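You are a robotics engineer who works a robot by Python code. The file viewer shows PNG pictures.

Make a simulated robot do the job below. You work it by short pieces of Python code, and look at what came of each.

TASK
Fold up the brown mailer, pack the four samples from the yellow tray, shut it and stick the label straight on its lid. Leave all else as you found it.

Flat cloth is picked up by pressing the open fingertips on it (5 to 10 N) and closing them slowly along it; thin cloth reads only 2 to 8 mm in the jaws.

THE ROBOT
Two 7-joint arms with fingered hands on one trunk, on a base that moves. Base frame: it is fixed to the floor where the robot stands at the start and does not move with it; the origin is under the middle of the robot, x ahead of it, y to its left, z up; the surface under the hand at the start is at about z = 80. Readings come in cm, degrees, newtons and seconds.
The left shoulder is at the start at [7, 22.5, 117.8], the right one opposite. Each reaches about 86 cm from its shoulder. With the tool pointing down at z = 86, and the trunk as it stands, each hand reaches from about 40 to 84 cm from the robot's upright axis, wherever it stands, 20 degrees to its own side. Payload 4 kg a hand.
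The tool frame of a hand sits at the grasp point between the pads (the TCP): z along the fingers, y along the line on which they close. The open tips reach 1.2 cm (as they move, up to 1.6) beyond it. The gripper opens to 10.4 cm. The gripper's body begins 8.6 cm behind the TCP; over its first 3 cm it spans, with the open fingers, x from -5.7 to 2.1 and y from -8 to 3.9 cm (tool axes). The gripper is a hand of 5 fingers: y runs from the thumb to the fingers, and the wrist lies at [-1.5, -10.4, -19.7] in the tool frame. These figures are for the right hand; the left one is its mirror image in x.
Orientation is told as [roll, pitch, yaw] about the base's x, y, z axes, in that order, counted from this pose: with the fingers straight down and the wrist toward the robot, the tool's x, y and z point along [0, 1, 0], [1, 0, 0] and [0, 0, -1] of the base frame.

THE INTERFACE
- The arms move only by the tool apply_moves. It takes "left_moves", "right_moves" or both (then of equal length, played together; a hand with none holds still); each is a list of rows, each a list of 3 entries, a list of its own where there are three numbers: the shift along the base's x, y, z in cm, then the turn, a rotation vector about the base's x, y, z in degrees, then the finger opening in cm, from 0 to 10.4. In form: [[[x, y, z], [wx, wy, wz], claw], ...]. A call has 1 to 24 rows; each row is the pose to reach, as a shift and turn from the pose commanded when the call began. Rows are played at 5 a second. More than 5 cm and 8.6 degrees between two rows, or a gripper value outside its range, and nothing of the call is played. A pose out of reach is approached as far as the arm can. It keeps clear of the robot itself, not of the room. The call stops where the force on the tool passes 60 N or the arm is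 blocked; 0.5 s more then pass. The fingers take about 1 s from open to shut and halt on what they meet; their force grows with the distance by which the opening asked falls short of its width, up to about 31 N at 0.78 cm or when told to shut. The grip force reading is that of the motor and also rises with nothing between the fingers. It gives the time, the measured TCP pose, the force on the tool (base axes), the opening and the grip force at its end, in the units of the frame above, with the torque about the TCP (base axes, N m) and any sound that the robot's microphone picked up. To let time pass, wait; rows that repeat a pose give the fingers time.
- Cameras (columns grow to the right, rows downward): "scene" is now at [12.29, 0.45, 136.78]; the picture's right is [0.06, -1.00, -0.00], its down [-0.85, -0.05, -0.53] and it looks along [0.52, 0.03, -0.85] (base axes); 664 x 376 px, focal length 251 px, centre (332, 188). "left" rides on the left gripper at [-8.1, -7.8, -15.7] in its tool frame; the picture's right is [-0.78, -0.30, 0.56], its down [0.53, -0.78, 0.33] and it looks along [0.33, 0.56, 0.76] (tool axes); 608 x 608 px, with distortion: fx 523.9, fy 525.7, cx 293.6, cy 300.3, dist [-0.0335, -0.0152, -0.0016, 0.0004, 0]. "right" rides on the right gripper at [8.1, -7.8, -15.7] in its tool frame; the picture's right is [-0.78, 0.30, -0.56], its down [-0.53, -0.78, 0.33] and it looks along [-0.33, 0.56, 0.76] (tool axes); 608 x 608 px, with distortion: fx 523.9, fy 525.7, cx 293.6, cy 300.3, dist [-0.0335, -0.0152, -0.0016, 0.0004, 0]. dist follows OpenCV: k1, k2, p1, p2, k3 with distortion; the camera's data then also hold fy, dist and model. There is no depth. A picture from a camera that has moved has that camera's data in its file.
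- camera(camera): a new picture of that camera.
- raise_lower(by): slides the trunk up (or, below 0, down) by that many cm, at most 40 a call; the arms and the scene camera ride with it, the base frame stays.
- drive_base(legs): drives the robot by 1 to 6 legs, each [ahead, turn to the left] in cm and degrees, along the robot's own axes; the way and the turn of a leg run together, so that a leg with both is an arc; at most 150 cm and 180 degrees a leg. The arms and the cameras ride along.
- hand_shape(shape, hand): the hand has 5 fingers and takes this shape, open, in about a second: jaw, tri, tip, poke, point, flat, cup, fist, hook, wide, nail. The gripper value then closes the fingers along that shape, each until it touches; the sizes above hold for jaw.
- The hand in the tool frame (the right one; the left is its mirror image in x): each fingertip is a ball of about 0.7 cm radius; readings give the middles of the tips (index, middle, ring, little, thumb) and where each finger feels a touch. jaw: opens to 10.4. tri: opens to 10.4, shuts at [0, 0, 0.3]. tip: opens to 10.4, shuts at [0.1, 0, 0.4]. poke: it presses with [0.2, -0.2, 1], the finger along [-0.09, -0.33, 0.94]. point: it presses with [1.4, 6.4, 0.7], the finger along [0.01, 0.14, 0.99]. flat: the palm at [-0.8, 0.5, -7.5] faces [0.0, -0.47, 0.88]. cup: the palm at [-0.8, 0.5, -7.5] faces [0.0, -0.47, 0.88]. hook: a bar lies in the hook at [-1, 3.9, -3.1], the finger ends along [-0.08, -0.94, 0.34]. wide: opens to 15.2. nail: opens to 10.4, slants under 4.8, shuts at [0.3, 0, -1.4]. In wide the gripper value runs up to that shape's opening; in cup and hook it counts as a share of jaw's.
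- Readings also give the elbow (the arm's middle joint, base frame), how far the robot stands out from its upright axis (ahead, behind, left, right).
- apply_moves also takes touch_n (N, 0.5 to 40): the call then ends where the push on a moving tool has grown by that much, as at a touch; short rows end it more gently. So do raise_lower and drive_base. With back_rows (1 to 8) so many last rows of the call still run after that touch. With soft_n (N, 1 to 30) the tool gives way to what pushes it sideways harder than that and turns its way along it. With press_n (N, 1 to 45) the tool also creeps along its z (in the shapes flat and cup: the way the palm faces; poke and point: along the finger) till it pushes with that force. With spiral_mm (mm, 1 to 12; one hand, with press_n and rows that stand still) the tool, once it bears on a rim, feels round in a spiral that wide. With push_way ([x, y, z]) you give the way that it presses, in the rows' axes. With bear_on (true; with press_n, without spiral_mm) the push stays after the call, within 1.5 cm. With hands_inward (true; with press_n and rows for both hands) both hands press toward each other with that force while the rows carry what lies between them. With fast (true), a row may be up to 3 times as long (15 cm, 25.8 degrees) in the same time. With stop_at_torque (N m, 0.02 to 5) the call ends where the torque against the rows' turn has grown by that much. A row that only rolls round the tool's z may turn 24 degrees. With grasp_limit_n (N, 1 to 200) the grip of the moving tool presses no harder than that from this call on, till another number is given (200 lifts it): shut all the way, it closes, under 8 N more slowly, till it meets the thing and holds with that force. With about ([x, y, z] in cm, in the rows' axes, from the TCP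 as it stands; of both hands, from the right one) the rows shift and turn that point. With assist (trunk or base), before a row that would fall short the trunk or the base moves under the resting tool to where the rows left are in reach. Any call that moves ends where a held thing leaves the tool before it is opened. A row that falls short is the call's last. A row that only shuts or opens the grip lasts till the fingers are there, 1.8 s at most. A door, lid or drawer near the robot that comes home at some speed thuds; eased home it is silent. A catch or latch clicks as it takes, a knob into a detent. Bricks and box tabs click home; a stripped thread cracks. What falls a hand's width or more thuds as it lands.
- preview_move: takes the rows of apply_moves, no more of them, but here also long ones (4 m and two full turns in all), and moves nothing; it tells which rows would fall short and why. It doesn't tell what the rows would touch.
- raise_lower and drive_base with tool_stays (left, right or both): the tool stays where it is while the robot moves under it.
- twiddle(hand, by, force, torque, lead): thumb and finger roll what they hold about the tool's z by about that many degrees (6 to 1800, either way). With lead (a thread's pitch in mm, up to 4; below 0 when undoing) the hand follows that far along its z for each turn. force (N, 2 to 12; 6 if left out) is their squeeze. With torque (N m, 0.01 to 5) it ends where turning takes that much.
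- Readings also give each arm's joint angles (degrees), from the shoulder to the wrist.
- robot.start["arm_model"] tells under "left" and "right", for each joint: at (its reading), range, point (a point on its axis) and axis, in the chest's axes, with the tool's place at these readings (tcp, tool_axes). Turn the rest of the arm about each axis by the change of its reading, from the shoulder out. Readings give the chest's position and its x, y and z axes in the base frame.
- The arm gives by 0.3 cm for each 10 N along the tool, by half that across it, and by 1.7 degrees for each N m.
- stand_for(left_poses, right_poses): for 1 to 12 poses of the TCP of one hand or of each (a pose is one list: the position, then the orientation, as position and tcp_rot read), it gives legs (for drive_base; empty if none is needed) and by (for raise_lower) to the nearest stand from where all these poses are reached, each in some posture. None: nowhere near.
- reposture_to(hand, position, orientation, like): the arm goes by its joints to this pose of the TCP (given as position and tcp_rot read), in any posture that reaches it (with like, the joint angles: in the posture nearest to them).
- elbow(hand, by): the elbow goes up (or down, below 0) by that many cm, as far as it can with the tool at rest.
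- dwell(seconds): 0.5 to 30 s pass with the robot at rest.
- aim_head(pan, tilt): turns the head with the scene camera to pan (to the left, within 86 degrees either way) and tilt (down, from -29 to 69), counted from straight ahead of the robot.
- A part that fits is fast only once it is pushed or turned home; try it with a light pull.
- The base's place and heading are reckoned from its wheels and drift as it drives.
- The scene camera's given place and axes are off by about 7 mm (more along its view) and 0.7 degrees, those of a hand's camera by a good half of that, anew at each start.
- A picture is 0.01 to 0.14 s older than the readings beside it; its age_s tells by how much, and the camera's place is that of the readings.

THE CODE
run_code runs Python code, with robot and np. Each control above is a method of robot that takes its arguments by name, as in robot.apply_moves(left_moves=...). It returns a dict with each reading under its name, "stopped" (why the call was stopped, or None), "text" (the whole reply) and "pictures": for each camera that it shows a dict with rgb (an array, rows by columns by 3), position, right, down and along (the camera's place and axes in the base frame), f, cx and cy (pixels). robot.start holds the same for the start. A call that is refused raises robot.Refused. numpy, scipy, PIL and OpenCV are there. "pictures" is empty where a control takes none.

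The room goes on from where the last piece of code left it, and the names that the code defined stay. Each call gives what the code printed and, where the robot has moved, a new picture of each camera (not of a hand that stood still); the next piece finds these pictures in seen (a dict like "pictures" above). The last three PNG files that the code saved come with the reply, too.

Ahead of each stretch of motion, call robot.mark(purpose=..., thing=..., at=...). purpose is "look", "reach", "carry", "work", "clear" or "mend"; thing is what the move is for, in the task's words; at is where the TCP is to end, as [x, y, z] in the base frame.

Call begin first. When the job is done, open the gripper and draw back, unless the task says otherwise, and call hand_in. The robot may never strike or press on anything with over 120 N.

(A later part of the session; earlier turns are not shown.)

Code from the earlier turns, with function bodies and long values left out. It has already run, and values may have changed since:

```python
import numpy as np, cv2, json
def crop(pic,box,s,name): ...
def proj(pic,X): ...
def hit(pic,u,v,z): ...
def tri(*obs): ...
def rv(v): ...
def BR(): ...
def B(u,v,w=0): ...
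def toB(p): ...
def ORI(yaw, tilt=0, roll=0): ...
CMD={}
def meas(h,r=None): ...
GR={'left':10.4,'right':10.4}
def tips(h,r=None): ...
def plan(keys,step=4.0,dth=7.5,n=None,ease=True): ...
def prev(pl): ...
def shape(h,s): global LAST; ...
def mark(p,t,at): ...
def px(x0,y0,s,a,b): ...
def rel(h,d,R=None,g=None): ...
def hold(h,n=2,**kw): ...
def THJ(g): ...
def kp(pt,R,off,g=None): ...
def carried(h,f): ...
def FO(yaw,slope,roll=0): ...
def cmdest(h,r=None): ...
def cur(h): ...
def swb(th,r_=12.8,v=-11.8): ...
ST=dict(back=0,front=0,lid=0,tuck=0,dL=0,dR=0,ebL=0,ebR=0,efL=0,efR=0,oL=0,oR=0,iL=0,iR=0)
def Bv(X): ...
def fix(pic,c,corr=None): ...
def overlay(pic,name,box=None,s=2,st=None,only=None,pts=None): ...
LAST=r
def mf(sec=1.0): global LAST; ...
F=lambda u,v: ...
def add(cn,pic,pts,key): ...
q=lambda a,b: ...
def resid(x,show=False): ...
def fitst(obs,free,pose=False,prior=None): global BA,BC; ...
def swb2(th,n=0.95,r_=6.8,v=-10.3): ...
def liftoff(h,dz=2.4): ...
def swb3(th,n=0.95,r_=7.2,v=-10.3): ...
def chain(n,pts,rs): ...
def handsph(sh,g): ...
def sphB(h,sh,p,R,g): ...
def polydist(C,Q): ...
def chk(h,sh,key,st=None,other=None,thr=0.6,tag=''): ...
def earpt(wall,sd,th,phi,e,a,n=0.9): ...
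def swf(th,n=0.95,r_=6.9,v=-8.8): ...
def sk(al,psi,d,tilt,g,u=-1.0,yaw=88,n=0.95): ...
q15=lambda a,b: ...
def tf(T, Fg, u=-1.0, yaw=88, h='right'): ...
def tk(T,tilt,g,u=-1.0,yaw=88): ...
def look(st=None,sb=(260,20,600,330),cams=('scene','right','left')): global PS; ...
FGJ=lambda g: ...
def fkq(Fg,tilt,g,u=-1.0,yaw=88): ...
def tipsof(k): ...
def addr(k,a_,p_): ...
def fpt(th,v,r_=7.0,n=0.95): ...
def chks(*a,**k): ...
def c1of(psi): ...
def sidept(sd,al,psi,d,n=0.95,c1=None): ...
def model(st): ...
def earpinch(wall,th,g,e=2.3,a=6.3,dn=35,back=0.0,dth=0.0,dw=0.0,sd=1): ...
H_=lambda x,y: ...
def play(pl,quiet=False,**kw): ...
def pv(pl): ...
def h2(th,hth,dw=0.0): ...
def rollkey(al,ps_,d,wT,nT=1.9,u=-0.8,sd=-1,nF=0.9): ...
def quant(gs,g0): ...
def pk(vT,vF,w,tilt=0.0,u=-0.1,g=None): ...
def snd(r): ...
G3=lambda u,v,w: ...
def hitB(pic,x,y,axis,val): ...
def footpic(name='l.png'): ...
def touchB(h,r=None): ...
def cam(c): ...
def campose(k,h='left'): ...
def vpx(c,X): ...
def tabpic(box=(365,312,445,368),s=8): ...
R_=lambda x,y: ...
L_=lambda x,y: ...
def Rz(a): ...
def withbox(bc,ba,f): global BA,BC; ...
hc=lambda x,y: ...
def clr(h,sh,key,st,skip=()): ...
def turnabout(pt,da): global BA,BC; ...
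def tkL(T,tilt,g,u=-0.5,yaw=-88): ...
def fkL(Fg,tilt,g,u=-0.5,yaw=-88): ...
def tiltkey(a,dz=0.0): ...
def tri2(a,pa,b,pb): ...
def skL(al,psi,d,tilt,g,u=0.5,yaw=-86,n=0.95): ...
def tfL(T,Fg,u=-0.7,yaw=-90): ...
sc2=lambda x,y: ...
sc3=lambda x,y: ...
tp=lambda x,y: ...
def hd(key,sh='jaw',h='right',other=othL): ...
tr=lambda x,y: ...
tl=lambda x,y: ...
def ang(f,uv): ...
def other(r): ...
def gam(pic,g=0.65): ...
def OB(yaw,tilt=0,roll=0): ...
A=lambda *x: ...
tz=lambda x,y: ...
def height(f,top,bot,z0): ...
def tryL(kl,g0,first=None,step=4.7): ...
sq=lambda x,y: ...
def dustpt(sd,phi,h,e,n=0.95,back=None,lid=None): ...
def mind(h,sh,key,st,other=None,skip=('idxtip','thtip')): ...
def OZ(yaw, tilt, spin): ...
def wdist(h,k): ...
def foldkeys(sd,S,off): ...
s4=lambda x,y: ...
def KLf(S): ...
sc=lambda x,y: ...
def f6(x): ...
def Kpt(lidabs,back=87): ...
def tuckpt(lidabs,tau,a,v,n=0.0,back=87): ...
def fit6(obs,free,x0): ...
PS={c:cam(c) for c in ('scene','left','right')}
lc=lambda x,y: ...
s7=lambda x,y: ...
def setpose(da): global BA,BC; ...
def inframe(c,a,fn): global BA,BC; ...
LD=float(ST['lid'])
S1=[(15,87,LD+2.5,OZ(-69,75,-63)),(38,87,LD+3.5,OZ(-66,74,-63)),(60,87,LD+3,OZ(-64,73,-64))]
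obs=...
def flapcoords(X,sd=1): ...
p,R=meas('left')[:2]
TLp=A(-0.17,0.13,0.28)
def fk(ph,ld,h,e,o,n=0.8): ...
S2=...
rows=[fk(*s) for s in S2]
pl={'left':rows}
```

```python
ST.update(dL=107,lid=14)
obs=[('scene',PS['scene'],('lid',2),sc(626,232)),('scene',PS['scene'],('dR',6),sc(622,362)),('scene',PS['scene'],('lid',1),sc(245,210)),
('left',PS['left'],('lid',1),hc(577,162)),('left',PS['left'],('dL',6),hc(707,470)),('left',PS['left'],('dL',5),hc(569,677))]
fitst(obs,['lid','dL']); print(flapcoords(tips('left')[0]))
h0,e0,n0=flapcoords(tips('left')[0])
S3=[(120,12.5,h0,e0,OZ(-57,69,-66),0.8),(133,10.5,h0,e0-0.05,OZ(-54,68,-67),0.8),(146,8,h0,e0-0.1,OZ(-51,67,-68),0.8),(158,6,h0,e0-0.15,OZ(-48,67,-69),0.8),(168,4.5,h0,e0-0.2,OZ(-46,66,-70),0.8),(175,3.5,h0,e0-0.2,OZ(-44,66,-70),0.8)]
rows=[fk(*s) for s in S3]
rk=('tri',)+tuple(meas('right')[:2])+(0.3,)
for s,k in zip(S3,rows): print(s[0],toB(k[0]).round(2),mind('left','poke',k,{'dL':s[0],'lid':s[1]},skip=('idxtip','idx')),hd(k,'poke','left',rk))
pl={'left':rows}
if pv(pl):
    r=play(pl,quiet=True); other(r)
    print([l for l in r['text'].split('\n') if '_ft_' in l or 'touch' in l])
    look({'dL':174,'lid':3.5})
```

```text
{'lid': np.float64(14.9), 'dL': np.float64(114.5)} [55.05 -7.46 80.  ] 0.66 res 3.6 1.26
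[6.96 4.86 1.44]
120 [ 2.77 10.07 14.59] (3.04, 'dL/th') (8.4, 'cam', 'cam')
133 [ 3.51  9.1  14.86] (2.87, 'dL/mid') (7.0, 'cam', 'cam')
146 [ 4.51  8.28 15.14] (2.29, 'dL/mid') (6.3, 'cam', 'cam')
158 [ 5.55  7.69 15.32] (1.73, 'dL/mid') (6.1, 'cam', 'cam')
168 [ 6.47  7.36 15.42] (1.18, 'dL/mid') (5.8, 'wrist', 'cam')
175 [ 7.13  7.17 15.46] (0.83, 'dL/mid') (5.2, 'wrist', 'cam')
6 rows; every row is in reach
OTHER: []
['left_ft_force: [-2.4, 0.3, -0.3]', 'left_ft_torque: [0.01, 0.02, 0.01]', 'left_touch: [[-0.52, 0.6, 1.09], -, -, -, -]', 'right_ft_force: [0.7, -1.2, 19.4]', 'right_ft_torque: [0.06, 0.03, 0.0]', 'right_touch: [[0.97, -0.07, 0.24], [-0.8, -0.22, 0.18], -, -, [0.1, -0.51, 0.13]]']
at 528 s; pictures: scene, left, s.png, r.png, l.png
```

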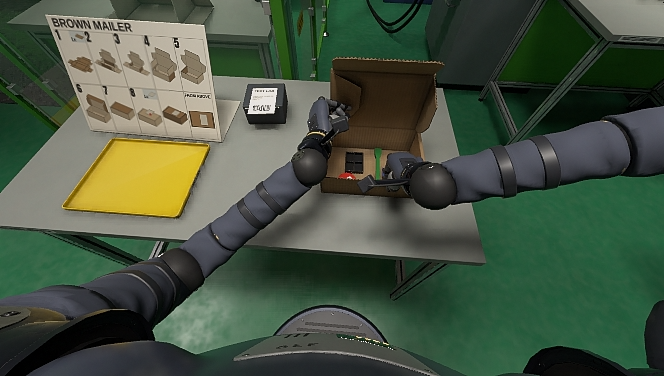

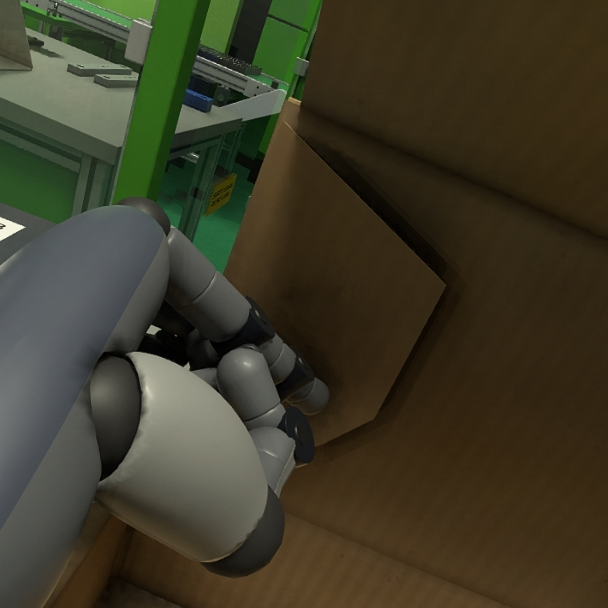

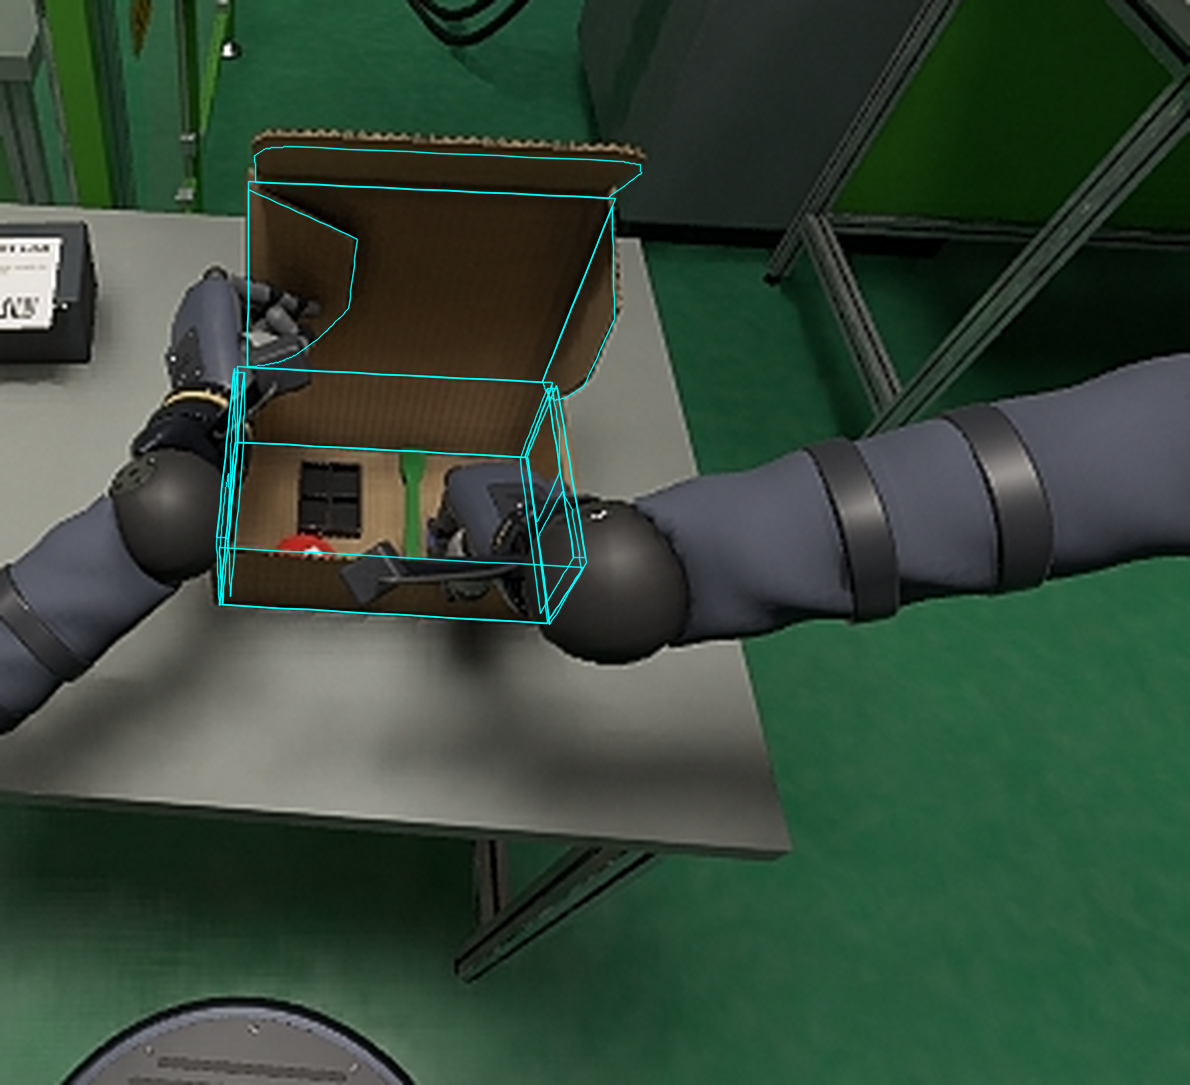

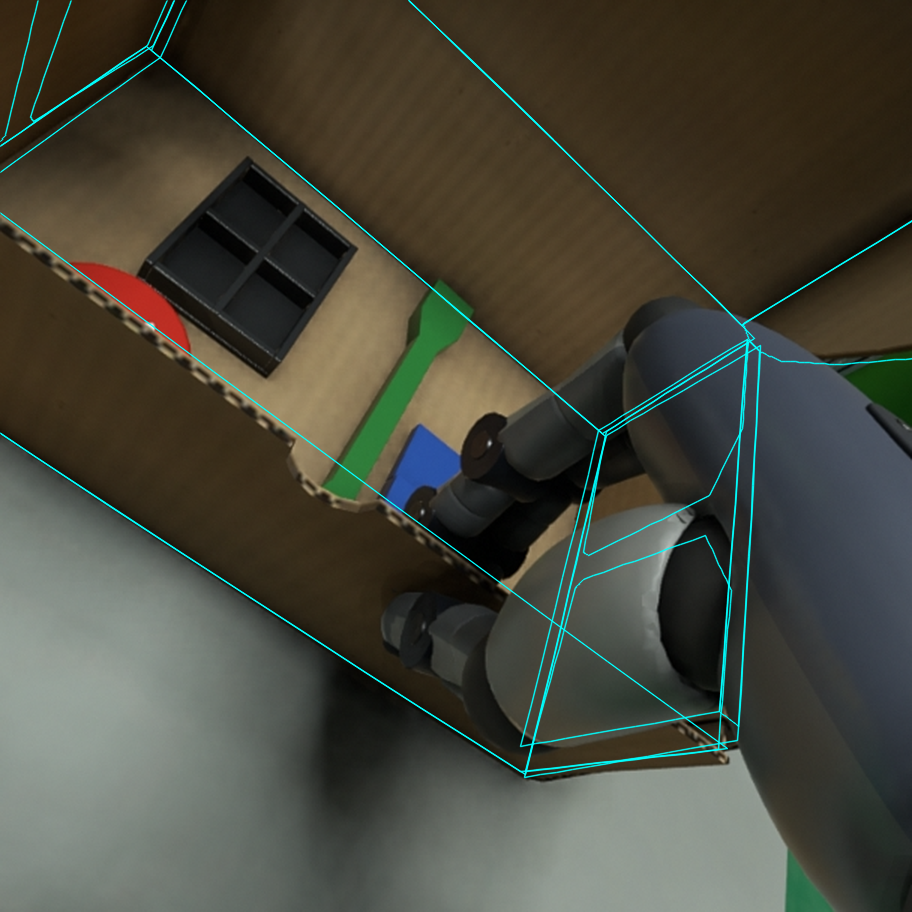

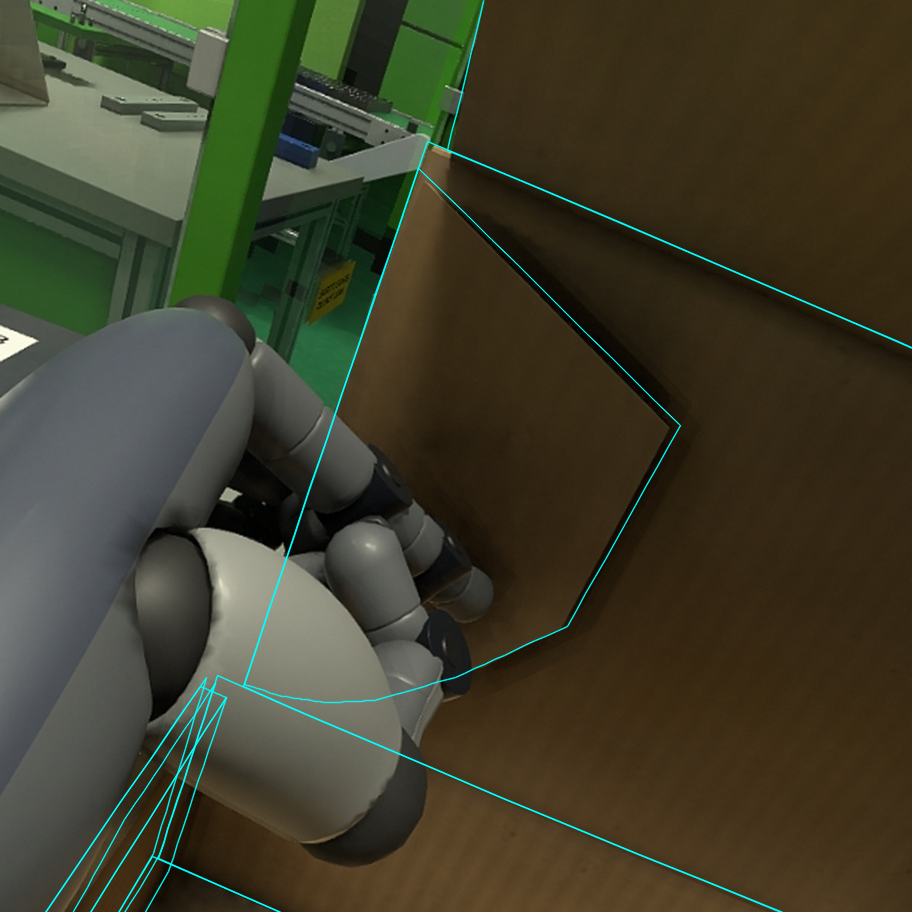

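```python
ST.update(dL=174,lid=2)
obs=[('scene',PS['scene'],('lid',2),sc(615,190)),('scene',PS['scene'],('dR',6),sc(621,300)),('scene',PS['scene'],('lid',1),sc(250,173)),
('left',PS['left'],('lid',1),hc(433,148)),('left',PS['left'],('dL',6),hc(669,429)),('left',PS['left'],('dL',5),hc(562,628))]
fitst(obs,['lid','dL']); print(flapcoords(tips('left')[0]))
crop(gam(PS['scene'],0.8),(225,70,305,135),12,'a.png')
fs=fix(PS['scene'],'scene'); print(fs['position'])
res=[]
for hd_ in range(-110,-59,10):
  for ti in range(30,76,7):
    for sp in range(-90,1,15):
        o=OZ(hd_,ti,sp); k=kp(B(9.45,10.0,6.5),o,TLp,0.0)
        c=mind('left','poke',k,{'dL':90,'lid':9},skip=('idxtip',))
        f=o.T@(BR()@A(1,0,0))
        res.append((c[0],hd_,ti,sp,c[1],round(wdist('left',k),1),f.round(2)))
res=[x for x in res if x[5]<61]
res.sort(key=lambda x:-x[0])
for x in res[:25]: print(x)
```

```text
{'lid': np.float64(0.1), 'dL': np.float64(167.6)} [55.05 -7.46 80.  ] 0.66 res 2.5 1.24
[6.82 4.78 0.62]
[ 12.05199227   0.36958711 138.07747544]
(0.24, -100, 51, -45, 'oL/th', np.float64(60.8), array([ 0.77,  0.62, -0.13]))
(0.2, -100, 65, -60, 'oL/th', np.float64(60.7), array([ 0.56,  0.82, -0.16]))
(0.16, -110, 72, -90, 'oL/th', np.float64(60.7), array([ 0.11,  0.94, -0.33]))
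(0.15, -90, 51, -30, 'back/idx', np.float64(60.1), array([0.87, 0.5 , 0.  ]))
(0.11, -100, 58, -60, 'oL/th', np.float64(59.4), array([ 0.57,  0.81, -0.15]))
(0.1, -90, 65, -45, 'oL/th', np.float64(60.1), array([0.71, 0.71, 0.  ]))
(0.09, -110, 58, -75, 'oL/th', np.float64(60.3), array([ 0.42,  0.86, -0.29]))
(0.09, -100, 72, -75, 'oL/th', np.float64(59.5), array([ 0.31,  0.94, -0.17]))
(0.07, -90, 58, -45, 'oL/th', np.float64(58.7), array([0.71, 0.71, 0.  ]))
(0.03, -110, 44, -60, 'oL/th', np.float64(60.2), array([ 0.68,  0.69, -0.24]))
(0.03, -100, 44, -45, 'oL/th', np.float64(59.6), array([ 0.78,  0.61, -0.12]))
(-0.0, -110, 65, -90, 'oL/th', np.float64(59.5), array([ 0.14,  0.94, -0.31]))
(-0.01, -100, 65, -75, 'oL/th', np.float64(58.2), array([ 0.33,  0.93, -0.16]))
(-0.02, -100, 51, -60, 'oL/th', np.float64(58.1), array([ 0.59,  0.8 , -0.13]))
(-0.02, -90, 51, -45, 'oL/th', np.float64(57.4), array([0.71, 0.71, 0.  ]))
(-0.03, -110, 30, -45, 'oL/th', np.float64(60.5), array([ 0.87,  0.46, -0.17]))
(-0.03, -90, 44, -30, 'oL/th', np.float64(58.9), array([0.87, 0.5 , 0.  ]))
(-0.05, -80, 51, -30, 'oL/th', np.float64(56.8), array([0.8 , 0.59, 0.13]))
(-0.06, -100, 30, -30, 'oL/th', np.float64(60.1), array([ 0.93,  0.36, -0.09]))
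(-0.06, -80, 58, -30, 'lid/idx', np.float64(58.1), array([0.81, 0.57, 0.15]))
(-0.07, -90, 37, -15, 'lid/idx', np.float64(60.5), array([0.97, 0.26, 0.  ]))
(-0.08, -90, 72, -60, 'oL/th', np.float64(58.8), array([0.5 , 0.87, 0.  ]))
(-0.09, -110, 51, -75, 'oL/th', np.float64(59.0), array([ 0.45,  0.85, -0.27]))
(-0.09, -100, 72, -90, 'oL/th', np.float64(57.4), array([ 0.05,  0.98, -0.17]))
(-0.11, -80, 65, -30, 'back/idx', np.float64(59.6), array([0.82, 0.56, 0.16]))
at 528 s; pictures: a.png
```

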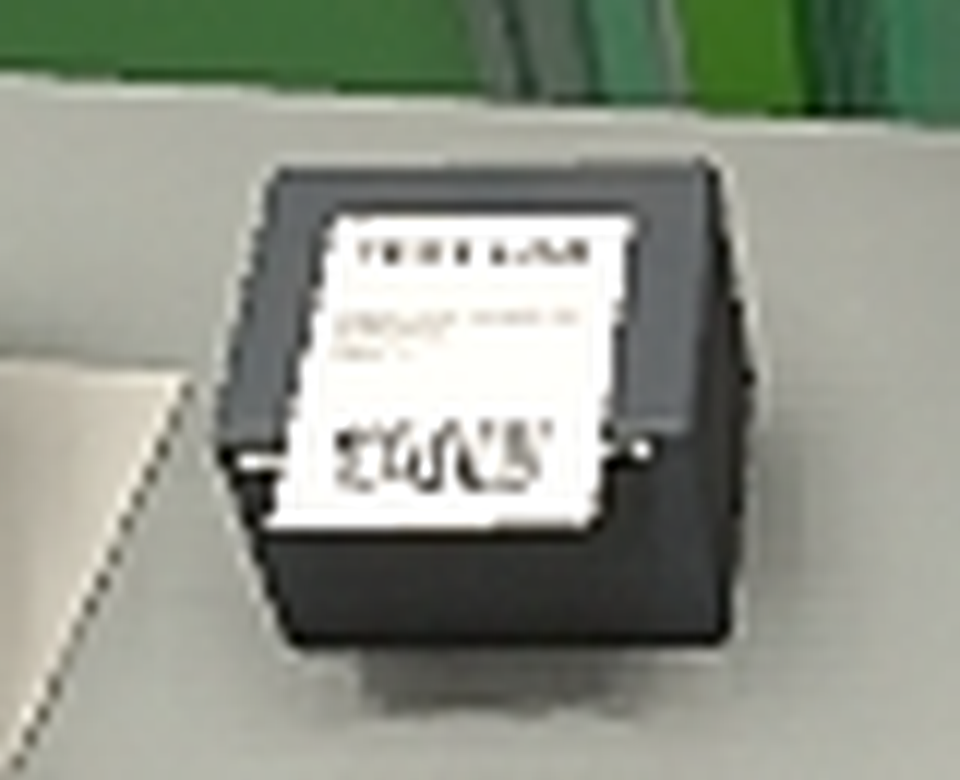

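```python
oB=OZ(-94,57,-54)
pL,RL=cur('left')[:2]
nudge=[(pL+BR()@A(0.3,0,0),RL,0.0),(pL+BR()@A(0.55,0.02,0),RL,0.0)]
keys=[fk(160,5,6.9,4.8,OZ(-47,66,-69),0.9),fk(135,8,6.9,4.9,OZ(-53,68,-67),0.9),fk(110,10,6.8,5.0,OZ(-59,69,-65),0.9),fk(88,10,6.7,5.0,OZ(-65,68,-63),1.0),
 kp(B(4.5,15.6,13.2),OZ(-75,64,-60),TLp,0.0),kp(B(9.3,16.2,10.2),OZ(-87,59,-56),TLp,0.0),kp(B(10.5,13.8,8.0),OZ(-93,57,-54),TLp,0.0),kp(B(10.2,10.7,7.2),oB,TLp,0.0)]
sv=CMD.get('left'); CMD['left']=(nudge[-1][0],nudge[-1][1])+tuple(sv[2:])
pl=plan({'left':keys},step=2.6,dth=7); CMD['left']=sv
rows=nudge+pl['left']
dsp=np.array([[67,19,80],[82,32,89.8]])
for k in rows:
    t=toB(k[0]+k[1]@TLp); N,C,Rr_=sphB('left','poke',*k); Cb=np.array([B(*c) for c in C])
    dd=(np.linalg.norm(np.maximum(0,np.maximum(dsp[0]-Cb,Cb-dsp[1])),axis=1)-Rr_).min()
    print(t.round(1),round(wdist('left',k),1),mind('left','poke',k,{'dL':90,'lid':10},skip=()) if t[1]>12 or t[2]<9 else '',round(dd,1),(C[:,2]-Rr_).min().round(1))
pl={'left':rows}; pv(pl)
```

```text
[ 7.7  7.  15.5] 42.9  13.7 13.0
[ 8.   7.  15.5] 43.1  13.5 13.0
[ 6.7  7.2 15.5] 42.0  13.9 12.9
[ 4.6  8.1 15.2] 40.4  13.8 12.6
[ 3.2  9.8 14.9] 39.9  12.8 11.9
[ 2.9 11.8 14.7] 40.4  11.2 11.5
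[ 3.1 13.7 14.4] 41.7 (1.43, 'dL/idxtip') 9.5 11.6
[ 4.1 15.3 13.5] 44.3 (3.1, 'dL/idxtip') 7.2 11.2
[ 5.7 15.9 12.5] 47.7 (3.66, 'dL/idxtip') 4.7 10.5
[ 7.9 16.1 11.3] 51.5 (3.69, 'sL/idxtip') 2.3 9.6
[ 9.7 16.   9.7] 55.4 (3.12, 'oL/idxtip') 0.9 8.3
[10.5 14.3  8.2] 57.9 (1.95, 'back/idxtip') -0.4 7.0
[10.4 11.9  7.4] 58.6 (1.17, 'back/idxtip') -0.1 6.2
[10.2 10.7  7.2] 58.6 (0.73, 'oL/th') 1.0 6.0
14 rows; every row is in reach
at 528 s; pictures: scene
```

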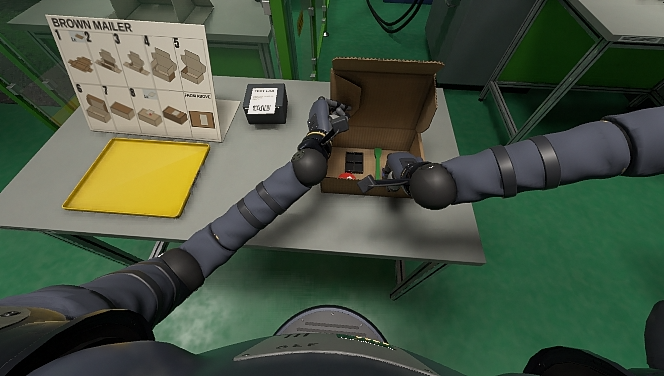

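```python
d12=lambda x,y:(225+x/12,70+y/12)
fs=fix(PS['scene'],'scene')
b1=hit(fs,*d12(293,647),80); b2=hit(fs,*d12(732,647),80); print(b1.round(1),b2.round(1),hit(fs,*d12(757,385),80).round(1))
for z in (88,88.5,89,89.5,90):
    print(z,[hit(fs,*d12(*q),z).round(1)[:2].tolist() for q in [(216,437),(692,433),(272,170),(714,160)]],'label',[hit(fs,*d12(*q),z).round(1)[:2].tolist() for q in [(268,528),(596,526),(334,213),(634,211)]])
print(tri((fs,*d12(634,211)),(fix(PS['left'],'left'),*hc(38,341))))
```

```text
[70.6 30.9 80. ] [71.6 19.1 80. ] [82.1 20.2 80. ]
88 [[69.5, 30.3], [70.6, 18.8], [79.8, 31.6], [81.2, 20.1]] label [[66.4, 28.3], [67.1, 20.5], [78.2, 29.5], [78.9, 21.8]]
88.5 [[68.9, 30.0], [70.0, 18.6], [79.1, 31.2], [80.5, 19.9]] label [[65.9, 28.0], [66.6, 20.3], [77.5, 29.2], [78.3, 21.6]]
89 [[68.3, 29.7], [69.4, 18.4], [78.4, 30.9], [79.8, 19.7]] label [[65.3, 27.7], [66.0, 20.1], [76.9, 28.9], [77.6, 21.4]]
89.5 [[67.8, 29.4], [68.8, 18.2], [77.8, 30.6], [79.1, 19.5]] label [[64.8, 27.4], [65.5, 19.9], [76.2, 28.6], [76.9, 21.1]]
90 [[67.2, 29.1], [68.2, 18.0], [77.1, 30.3], [78.4, 19.3]] label [[64.2, 27.1], [64.9, 19.7], [75.5, 28.4], [76.3, 20.9]]
(array([78.79330894, 21.75616487, 88.06308126]), [np.float64(0.03540440116473948), np.float64(0.03540440116476038)])
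at 528 s; pictures: none, as the robot has not moved
```

```python
OBST=[np.array([[66.3,20.3,87.4],[79,29.5,88.4]]),np.array([[70.5,19,80],[82.2,32,88]])]
def dclear(h,sh,k):
    N,C,Rr_=sphB(h,sh,*k); Cb=np.array([B(*c) for c in C]); best=(99,'')
    for d in OBST:
        x=np.linalg.norm(np.maximum(0,np.maximum(d[0]-Cb,Cb-d[1])),axis=1)-Rr_
        if x.min()<best[0]: best=(round(float(x.min()),1),N[x.argmin()])
    return best
keys=[fk(160,5,6.9,4.8,OZ(-47,66,-69),0.9),fk(135,8,6.9,4.9,OZ(-53,68,-67),0.9),fk(110,10,6.8,5.0,OZ(-59,69,-65),0.9),fk(88,10,6.7,5.0,OZ(-65,68,-63),1.0),
 kp(B(4.5,15.0,13.4),OZ(-75,64,-60),TLp,0.0),kp(B(9.2,15.0,11.2),OZ(-86,59,-56),TLp,0.0),kp(B(10.3,13.0,8.8),OZ(-91,57,-54),TLp,0.0),kp(B(10.1,10.7,7.2),oB,TLp,0.0)]
sv=CMD.get('left'); CMD['left']=(nudge[-1][0],nudge[-1][1])+tuple(sv[2:])
pl=plan({'left':keys},step=2.6,dth=7); CMD['left']=sv
rows=nudge+pl['left']; mn=9
for k in rows:
    t=toB(k[0]+k[1]@TLp); c=dclear('left','poke',k); mn=min(mn,c[0])
    print(t.round(1),mind('left','poke',k,{'dL':90,'lid':10},skip=()) if t[1]>12 or t[2]<9 else '',c)
pl={'left':rows}
if pv(pl) and mn>1.2:
    mark('reach','back wall of the mailer, as a backstop',rows[-1][0])
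    r=play(pl,quiet=True); other(r)
    print([l for l in r['text'].split('\n') if '_ft_' in l or 'touch' in l or 'left_fingert' in l or 'left_joint' in l])
    ST.update(dL=90,lid=9); look()
```

```text
[ 7.7  7.  15.5]  (14.8, 'kn')
[ 8.   7.  15.5]  (14.7, 'kn')
[ 6.8  7.2 15.5]  (14.9, 'kn')
[ 4.7  8.  15.2]  (14.7, 'kn')
[ 3.3  9.6 14.9]  (13.6, 'kn')
[ 2.9 11.5 14.7]  (12.0, 'kn')
[ 3.  13.2 14.5] (1.01, 'dL/idxtip') (10.4, 'kn')
[ 3.9 14.7 13.9] (2.45, 'dL/idxtip') (8.5, 'kn')
[ 5.2 15.  13.1] (2.78, 'dL/idxtip') (6.6, 'kn')
[ 7.4 15.  12.2] (2.78, 'dL/idxtip') (5.2, 'kn')
[ 9.3 15.  11. ] (2.77, 'oL/idxtip') (3.9, 'palm')
[10.2 13.6  9.3] (1.43, 'back/idxtip') (2.2, 'palm')
[10.2 11.7  7.8] (0.99, 'back/idxtip') (2.0, 'wr')
[10.1 10.7  7.2] (0.73, 'oL/th') (2.0, 'wr')
14 rows; every row is in reach
OTHER: []
['left_ft_force: [1.4, -0.1, -0.6]', 'left_ft_torque: [0.02, -0.01, -0.04]', 'left_fingertips: [[-0.28, -0.09, 0.27], [0.82, -0.36, -4.74], [2.51, -0.73, -5.5], [3.68, -0.96, -6.18], [-0.66, -0.4, -4.04]]', 'left_joint angles: [53.2, 27.9, -70.7, 56.1, -17.4, 37.0, 115.0]', 'right_ft_force: [0.1, -2.5, 19.3]', 'right_ft_torque: [0.03, 0.05, 0.02]', 'right_touch: [[0.92, -0.15, 0.31], [-0.85, -0.23, 0.15], -, -, [-0.04, -0.52, 0.18]]']
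at 531 s; pictures: scene, left, s.png, r.png, l.png
```

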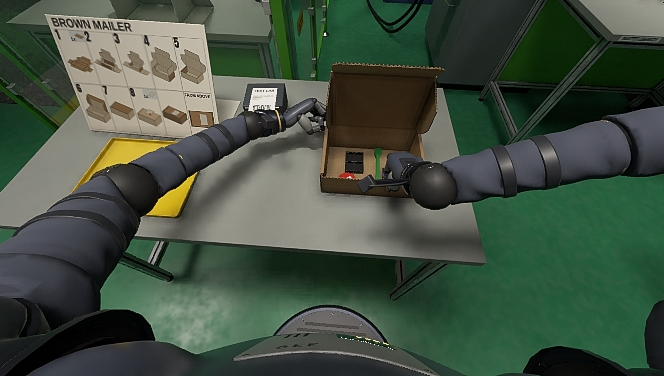

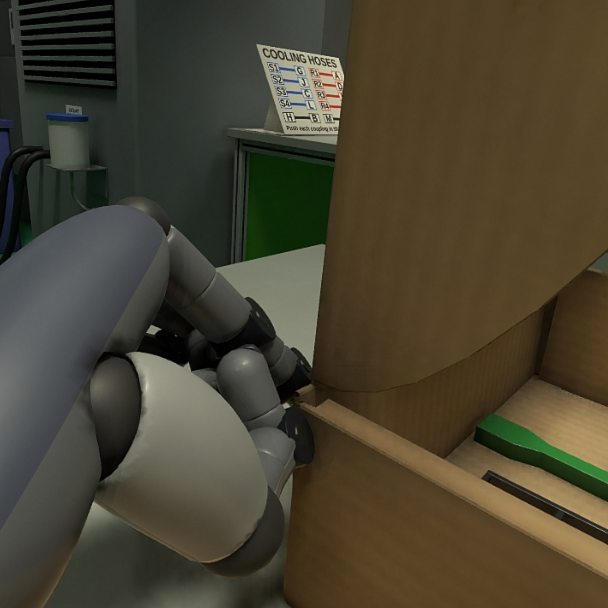

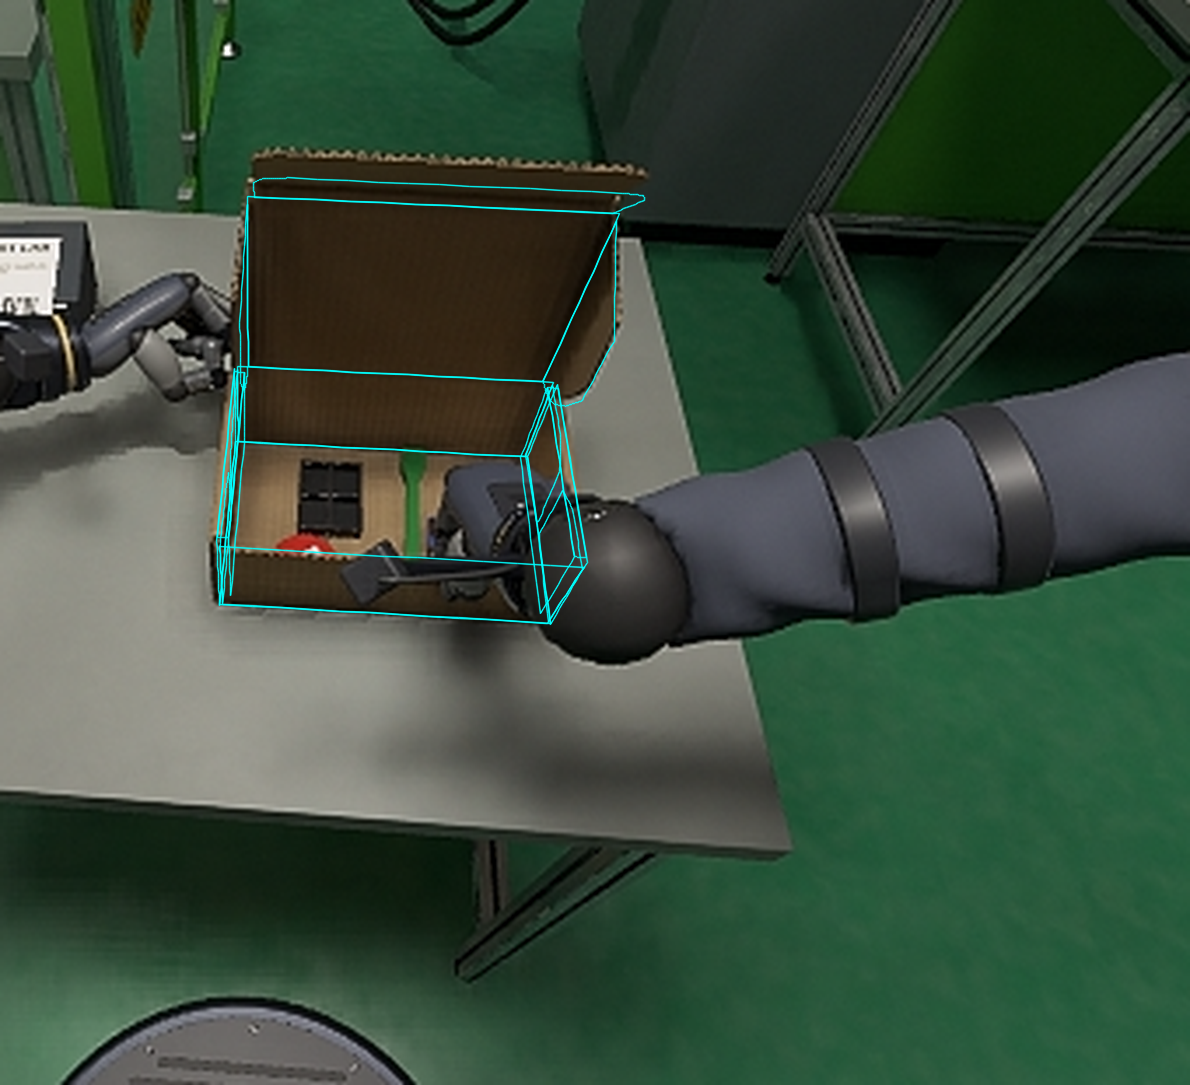

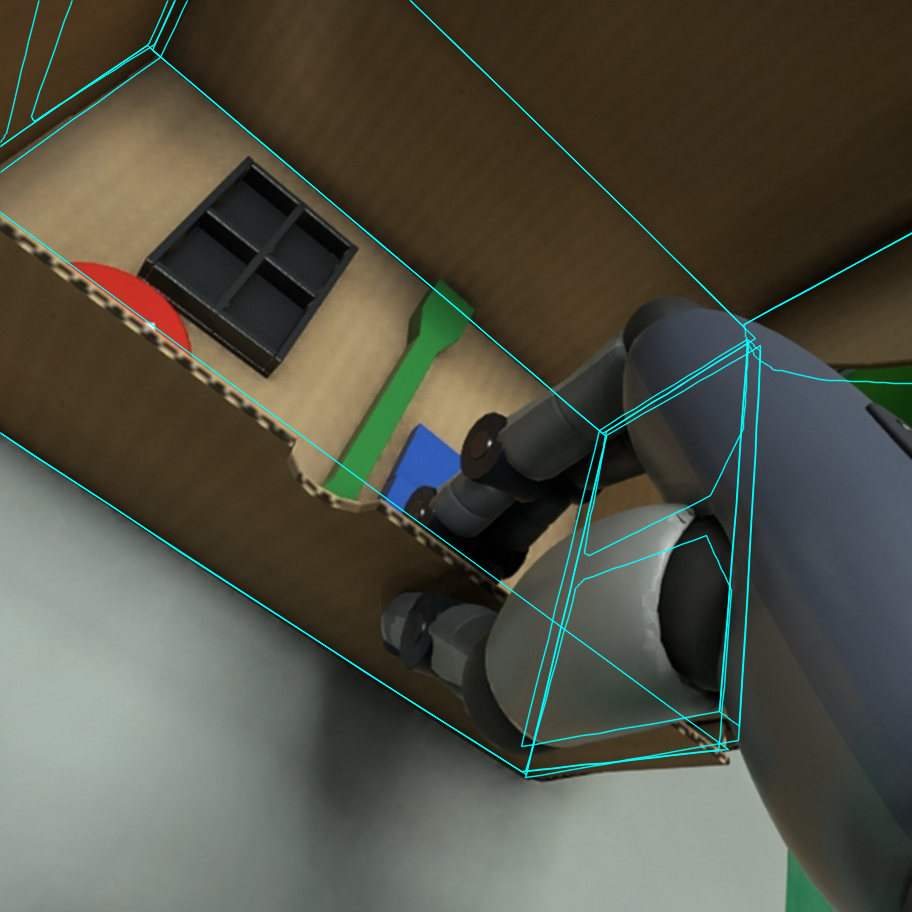

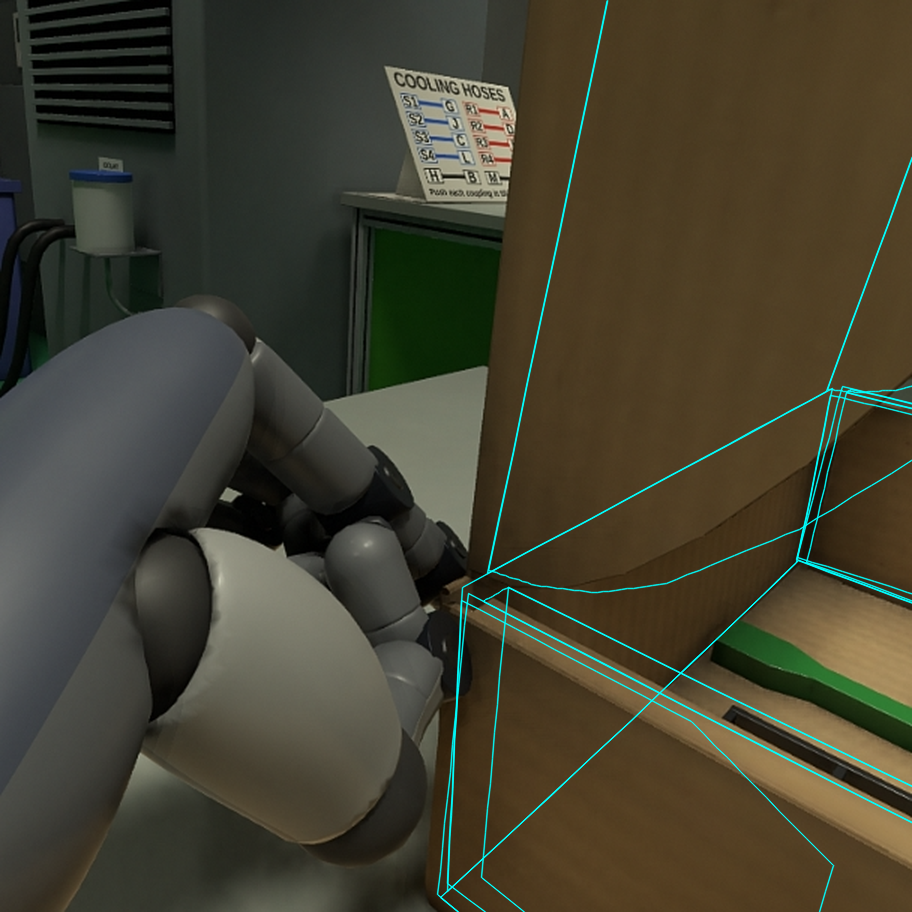

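```python
p,R=cur('left')[:2]
rows=[(p+BR()@A(-d,0,0),R,0.0) for d in (0.3,0.55,0.8,1.0,1.2,1.4)]
r=play({'left':rows},quiet=True,touch_n=2.5); other(r)
CMD.pop('left',None)
print(r['stopped'],toB(tips('left')[0]).round(2),touchB('left'),r['left_ft_force'],r['left_fingertips'][0])
PS={c:cam(c) for c in ('scene','left','right')}
crop(gam(PS['scene']),(305,55,365,150),11,'a.png')
for d in (80,85,90):
    M=model({**ST,'dL':d,'lid':4.5}); print(d,[((proj(fix(PS['scene'],'scene'),B(*M['dL'][i]))[0]-[305,55])*11).round(0) for i in (0,4,5,6,7)])
```

```text
OTHER: ["stopped in row 4 (left hand): the force on the tool changed by as much as was asked; the commanded pose now lies on the row's line, as far along as the tool got"]
stopped in row 4 (left hand): the force on the tool changed by as much as was asked; the commanded pose now lies on the row's line, as far along as the tool got [ 9.42 10.59  7.31] [[8.89, 10.63, 7.33], None, None, None, None] [3.3, -0.3, 0.6] [-0.28, 0.03, 0.29]
80 [array([278., 760.]), array([222., 807.]), array([198., 771.]), array([191., 560.]), array([279., 212.])]
85 [array([278., 760.]), array([242., 810.]), array([227., 775.]), array([223., 564.]), array([279., 212.])]
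90 [array([278., 760.]), array([263., 811.]), array([256., 778.]), array([255., 567.]), array([279., 212.])]
at 532 s; pictures: scene, left, a.png
```

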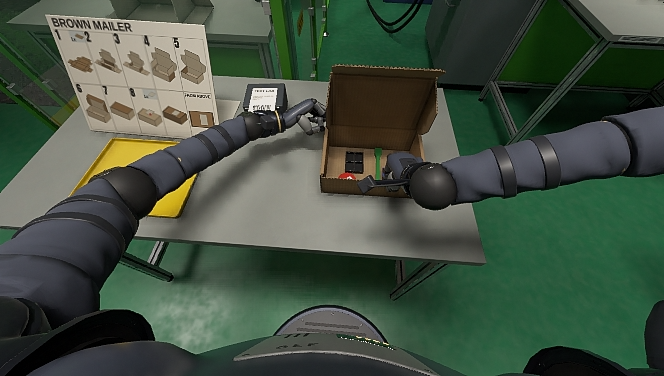

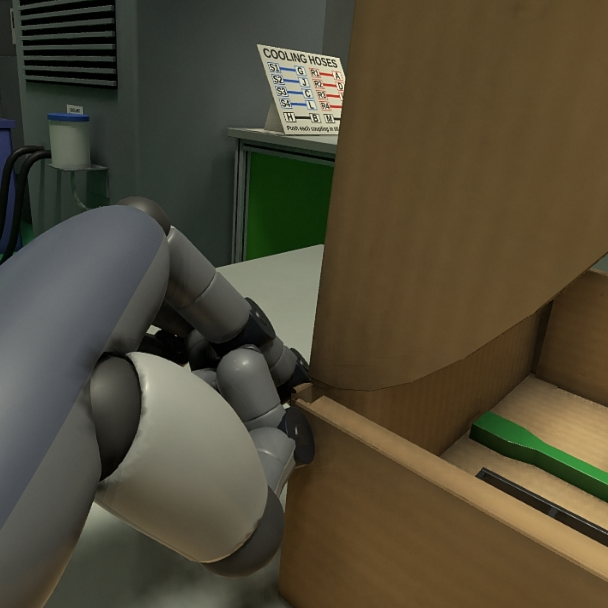

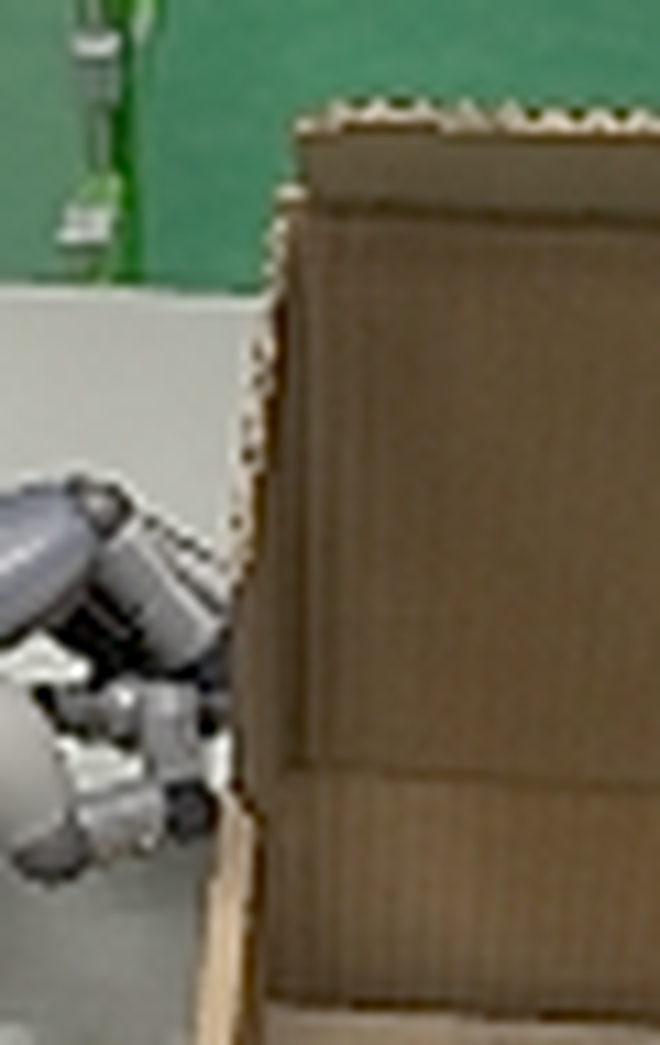

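```python
ST.update(dL=86,lid=4.5,tuck=42)
G2=7.0; TH2=A(0.1,-(0.83+G2/2),0.23); VT=7.0
def thk(la,ta,a,T,n=0.87,hdg=0,v=VT): return kp(tuckpt(la,ta,a,v,n),ORI(hdg,T),TH2,G2)
PATH=[(91.5,42,6.0,0),(97,50,5.9,2),(104,60,5.8,5),(112,72,5.6,10),(121,84,5.4,16),(131,94,5.2,22),(140,100,5.1,26),(147,103,5.0,29),(152,104,5.0,30),(156,104,4.9,30),(159.5,103,4.9,30)]
lk=('poke',)+tuple(meas('left')[:2])+(0.0,)
for la,ta,a,T in PATH:
    k=thk(la,ta,a,T); st={'lid':la-87,'tuck':ta}
    print(la,ta,'thumb',toB(tuckpt(la,ta,a,VT,0.87)).round(1),'tip',toB(tuckpt(la,ta,7.6,0))[[0,2]].round(1),round(wdist('right',k),1),mind('right','tri',k,st,skip=('thtip','th')),mind('right','tri',k,st,skip=('thtip',)),hd(k,'tri','right',lk)[0])
p,R=meas('right')[:2]
k0=thk(91.5,42,6.0,0,n=2.0)
keys=[(p+A(0,0,4.5),R,3.6),(B(-8.3,-1.5,20),ORI(2,3),5.0),(B(-4.5,2.5,31.5),ORI(1,0),6.2),(B(3.5,5.8,33.3),ORI(0,0),7.0),(k0[0]+A(0,0,0.3),k0[1],7.0)]
CMD['right']=(p,R); g0=GR['right']; GR['right']=3.2
pl=plan({'right':keys},step=4.5); GR['right']=g0
gs=quant([k[2] for k in pl['right']],3.2); up=[(k[0],k[1],g) for k,g in zip(pl['right'],gs)]
for k in up: print(toB(k[0]).round(1),round(k[2],1),round(wdist('right',k),1),mind('right','tri',k,{},skip=()))
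CMD.pop('right')
pv({'right':up+[thk(*s) for s in PATH]})
```

```text
91.5 42 thumb [ 4.8  7.  29.5] tip [ 3. 30.] 52.0 (5.63, 'tuck/ring') (0.72, 'tuck/th') 16.1
97 50 thumb [ 2.3  7.  28.4] tip [ 0.4 28.5] 48.9 (5.11, 'lid/midtip') (0.78, 'tuck/th') 15.3
104 60 thumb [-0.5  7.  26.5] tip [-2.5 26.1] 45.1 (3.74, 'lid/midtip') (0.8, 'tuck/th') 14.5
112 72 thumb [-2.9  7.  23.8] tip [-4.9 22.8] 41.1 (2.67, 'lid/midtip') (0.78, 'tuck/th') 13.8
121 84 thumb [-4.8  7.  20.8] tip [-6.4 19. ] 37.8 (2.28, 'lid/mid') (0.72, 'tuck/th') 13.3
131 94 thumb [-6.1  7.  17.6] tip [-7.2 15.2] 35.6 (1.94, 'lid/ring') (0.62, 'tuck/th') 12.8
140 100 thumb [-6.8  7.  14.8] tip [-7.3 12.2] 34.8 (1.02, 'tuck/ring') (0.52, 'tuck/th') 12.3
147 103 thumb [-7.2  7.  12.9] tip [-7.3 10.1] 34.8 (0.57, 'lid/ring') (0.45, 'tuck/th') 11.8
152 104 thumb [-7.4  7.  11.4] tip [-7.2  8.7] 35.0 (0.15, 'lid/ring') (0.15, 'lid/ring') 11.2
156 104 thumb [-7.6  7.  10.4] tip [-7.2  7.6] 35.3 (-0.06, 'lid/ring') (-0.06, 'lid/ring') 10.7
159.5 103 thumb [-7.8  7.   9.4] tip [-7.2  6.6] 35.6 (-0.17, 'tuck/ring') (-0.17, 'tuck/ring') 10.3
[-8.4 -3.9  8.5] 3.2 31.2 (1.26, 'front/thtip')
[-8.4 -3.7 12.8] 3.9 30.0 (3.68, 'front/thtip')
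[-8.3 -2.5 16.9] 4.5 30.1 (7.62, 'front/thtip')
[-8.3 -1.2 21. ] 5.1 30.9 (7.48, 'tuck/kn')
[-7.6 -0.1 25.1] 5.5 32.7 (6.51, 'tuck/mid')
[-6.2  1.2 29. ] 5.8 35.5 (5.05, 'tuck/mid')
[-3.8  3.  31.9] 6.3 39.6 (2.67, 'tuck/midtip')
[ 0.   4.7 33. ] 6.7 43.9 (2.1, 'tuck/midtip')
[ 4.1  5.9 33.3] 6.7 48.1 (3.5, 'tuck/thtip')
[ 8.1  6.7 31.9] 6.7 51.5 (1.21, 'tuck/thtip')
[ 9.9  6.9 30.8] 6.7 53.0 (1.71, 'tuck/thtip')
22 rows; every row is in reach
at 532 s; pictures: scene
```

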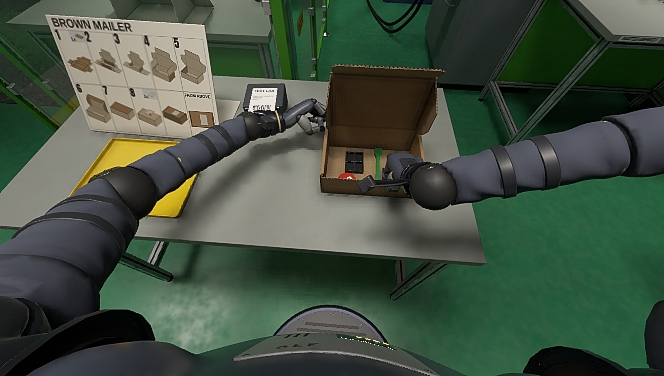

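```python
TH2=A(0,-(0.7+G2/2),0.25)
for la,ta,a,T in PATH[4:]:
    k=thk(la,ta,a,T); st={'lid':la-87,'tuck':ta}
    print(la,ta,mind('right','jaw',k,st,skip=('thtip','th')),mind('right','jaw',k,st,skip=('thtip',)))
p,R=meas('right')[:2]
kh=(B(9.6,6.9,32.6),ORI(0,0),7.0)
print(mind('right','jaw',(kh[0],kh[1],10.4),{},skip=()))
keys=[(p+A(0,0,4.5),R,3.6),(B(-8.3,-1.5,20),ORI(2,3),5.0),(B(-4.5,2.5,31.5),ORI(1,0),6.2),(B(3.5,5.8,33.6),ORI(0,0),7.0),kh]
CMD['right']=(p,R); g0=GR['right']; GR['right']=3.2
pl=plan({'right':keys},step=4.5); GR['right']=g0
gs=quant([k[2] for k in pl['right']],3.2); up=[(k[0],k[1],g) for k,g in zip(pl['right'],gs)]
CMD.pop('right')
print(cur('right')[0],p)
rows=[(p+A(0,0,0.1),R,0.0),(p+A(0,0,0.15),R,1.7),(p+A(0,0,0.4),R,3.2)]+up
pl={'right':rows}
if pv(pl):
    mark('reach','tuck flap of the mailer lid',kh[0])
    r=play(pl,quiet=True); other(r)
    print(r['stopped'],r['right_position'],r['left_ft_force'],touchB('left'))
    look()
```

```text
121 84 (2.15, 'lid/mid') (0.76, 'tuck/th')
131 94 (2.01, 'lid/midtip') (0.69, 'tuck/th')
140 100 (1.8, 'lid/midtip') (0.61, 'tuck/th')
147 103 (1.64, 'lid/midtip') (0.55, 'tuck/th')
152 104 (1.35, 'lid/midtip') (0.5, 'tuck/th')
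156 104 (1.11, 'lid/midtip') (0.46, 'tuck/th')
159.5 103 (0.78, 'lid/midtip') (0.43, 'tuck/th')
(1.71, 'tuck/thtip')
[ 46.76097557 -11.46393019  85.76681354] [ 46.71 -11.48  86.36]
14 rows; every row is in reach
OTHER: []
None [64.43, -0.58, 112.05] [0.4, -1.1, 0.2] [None, None, None, None, None]
at 536 s; pictures: scene, right, s.png, r.png, l.png
```

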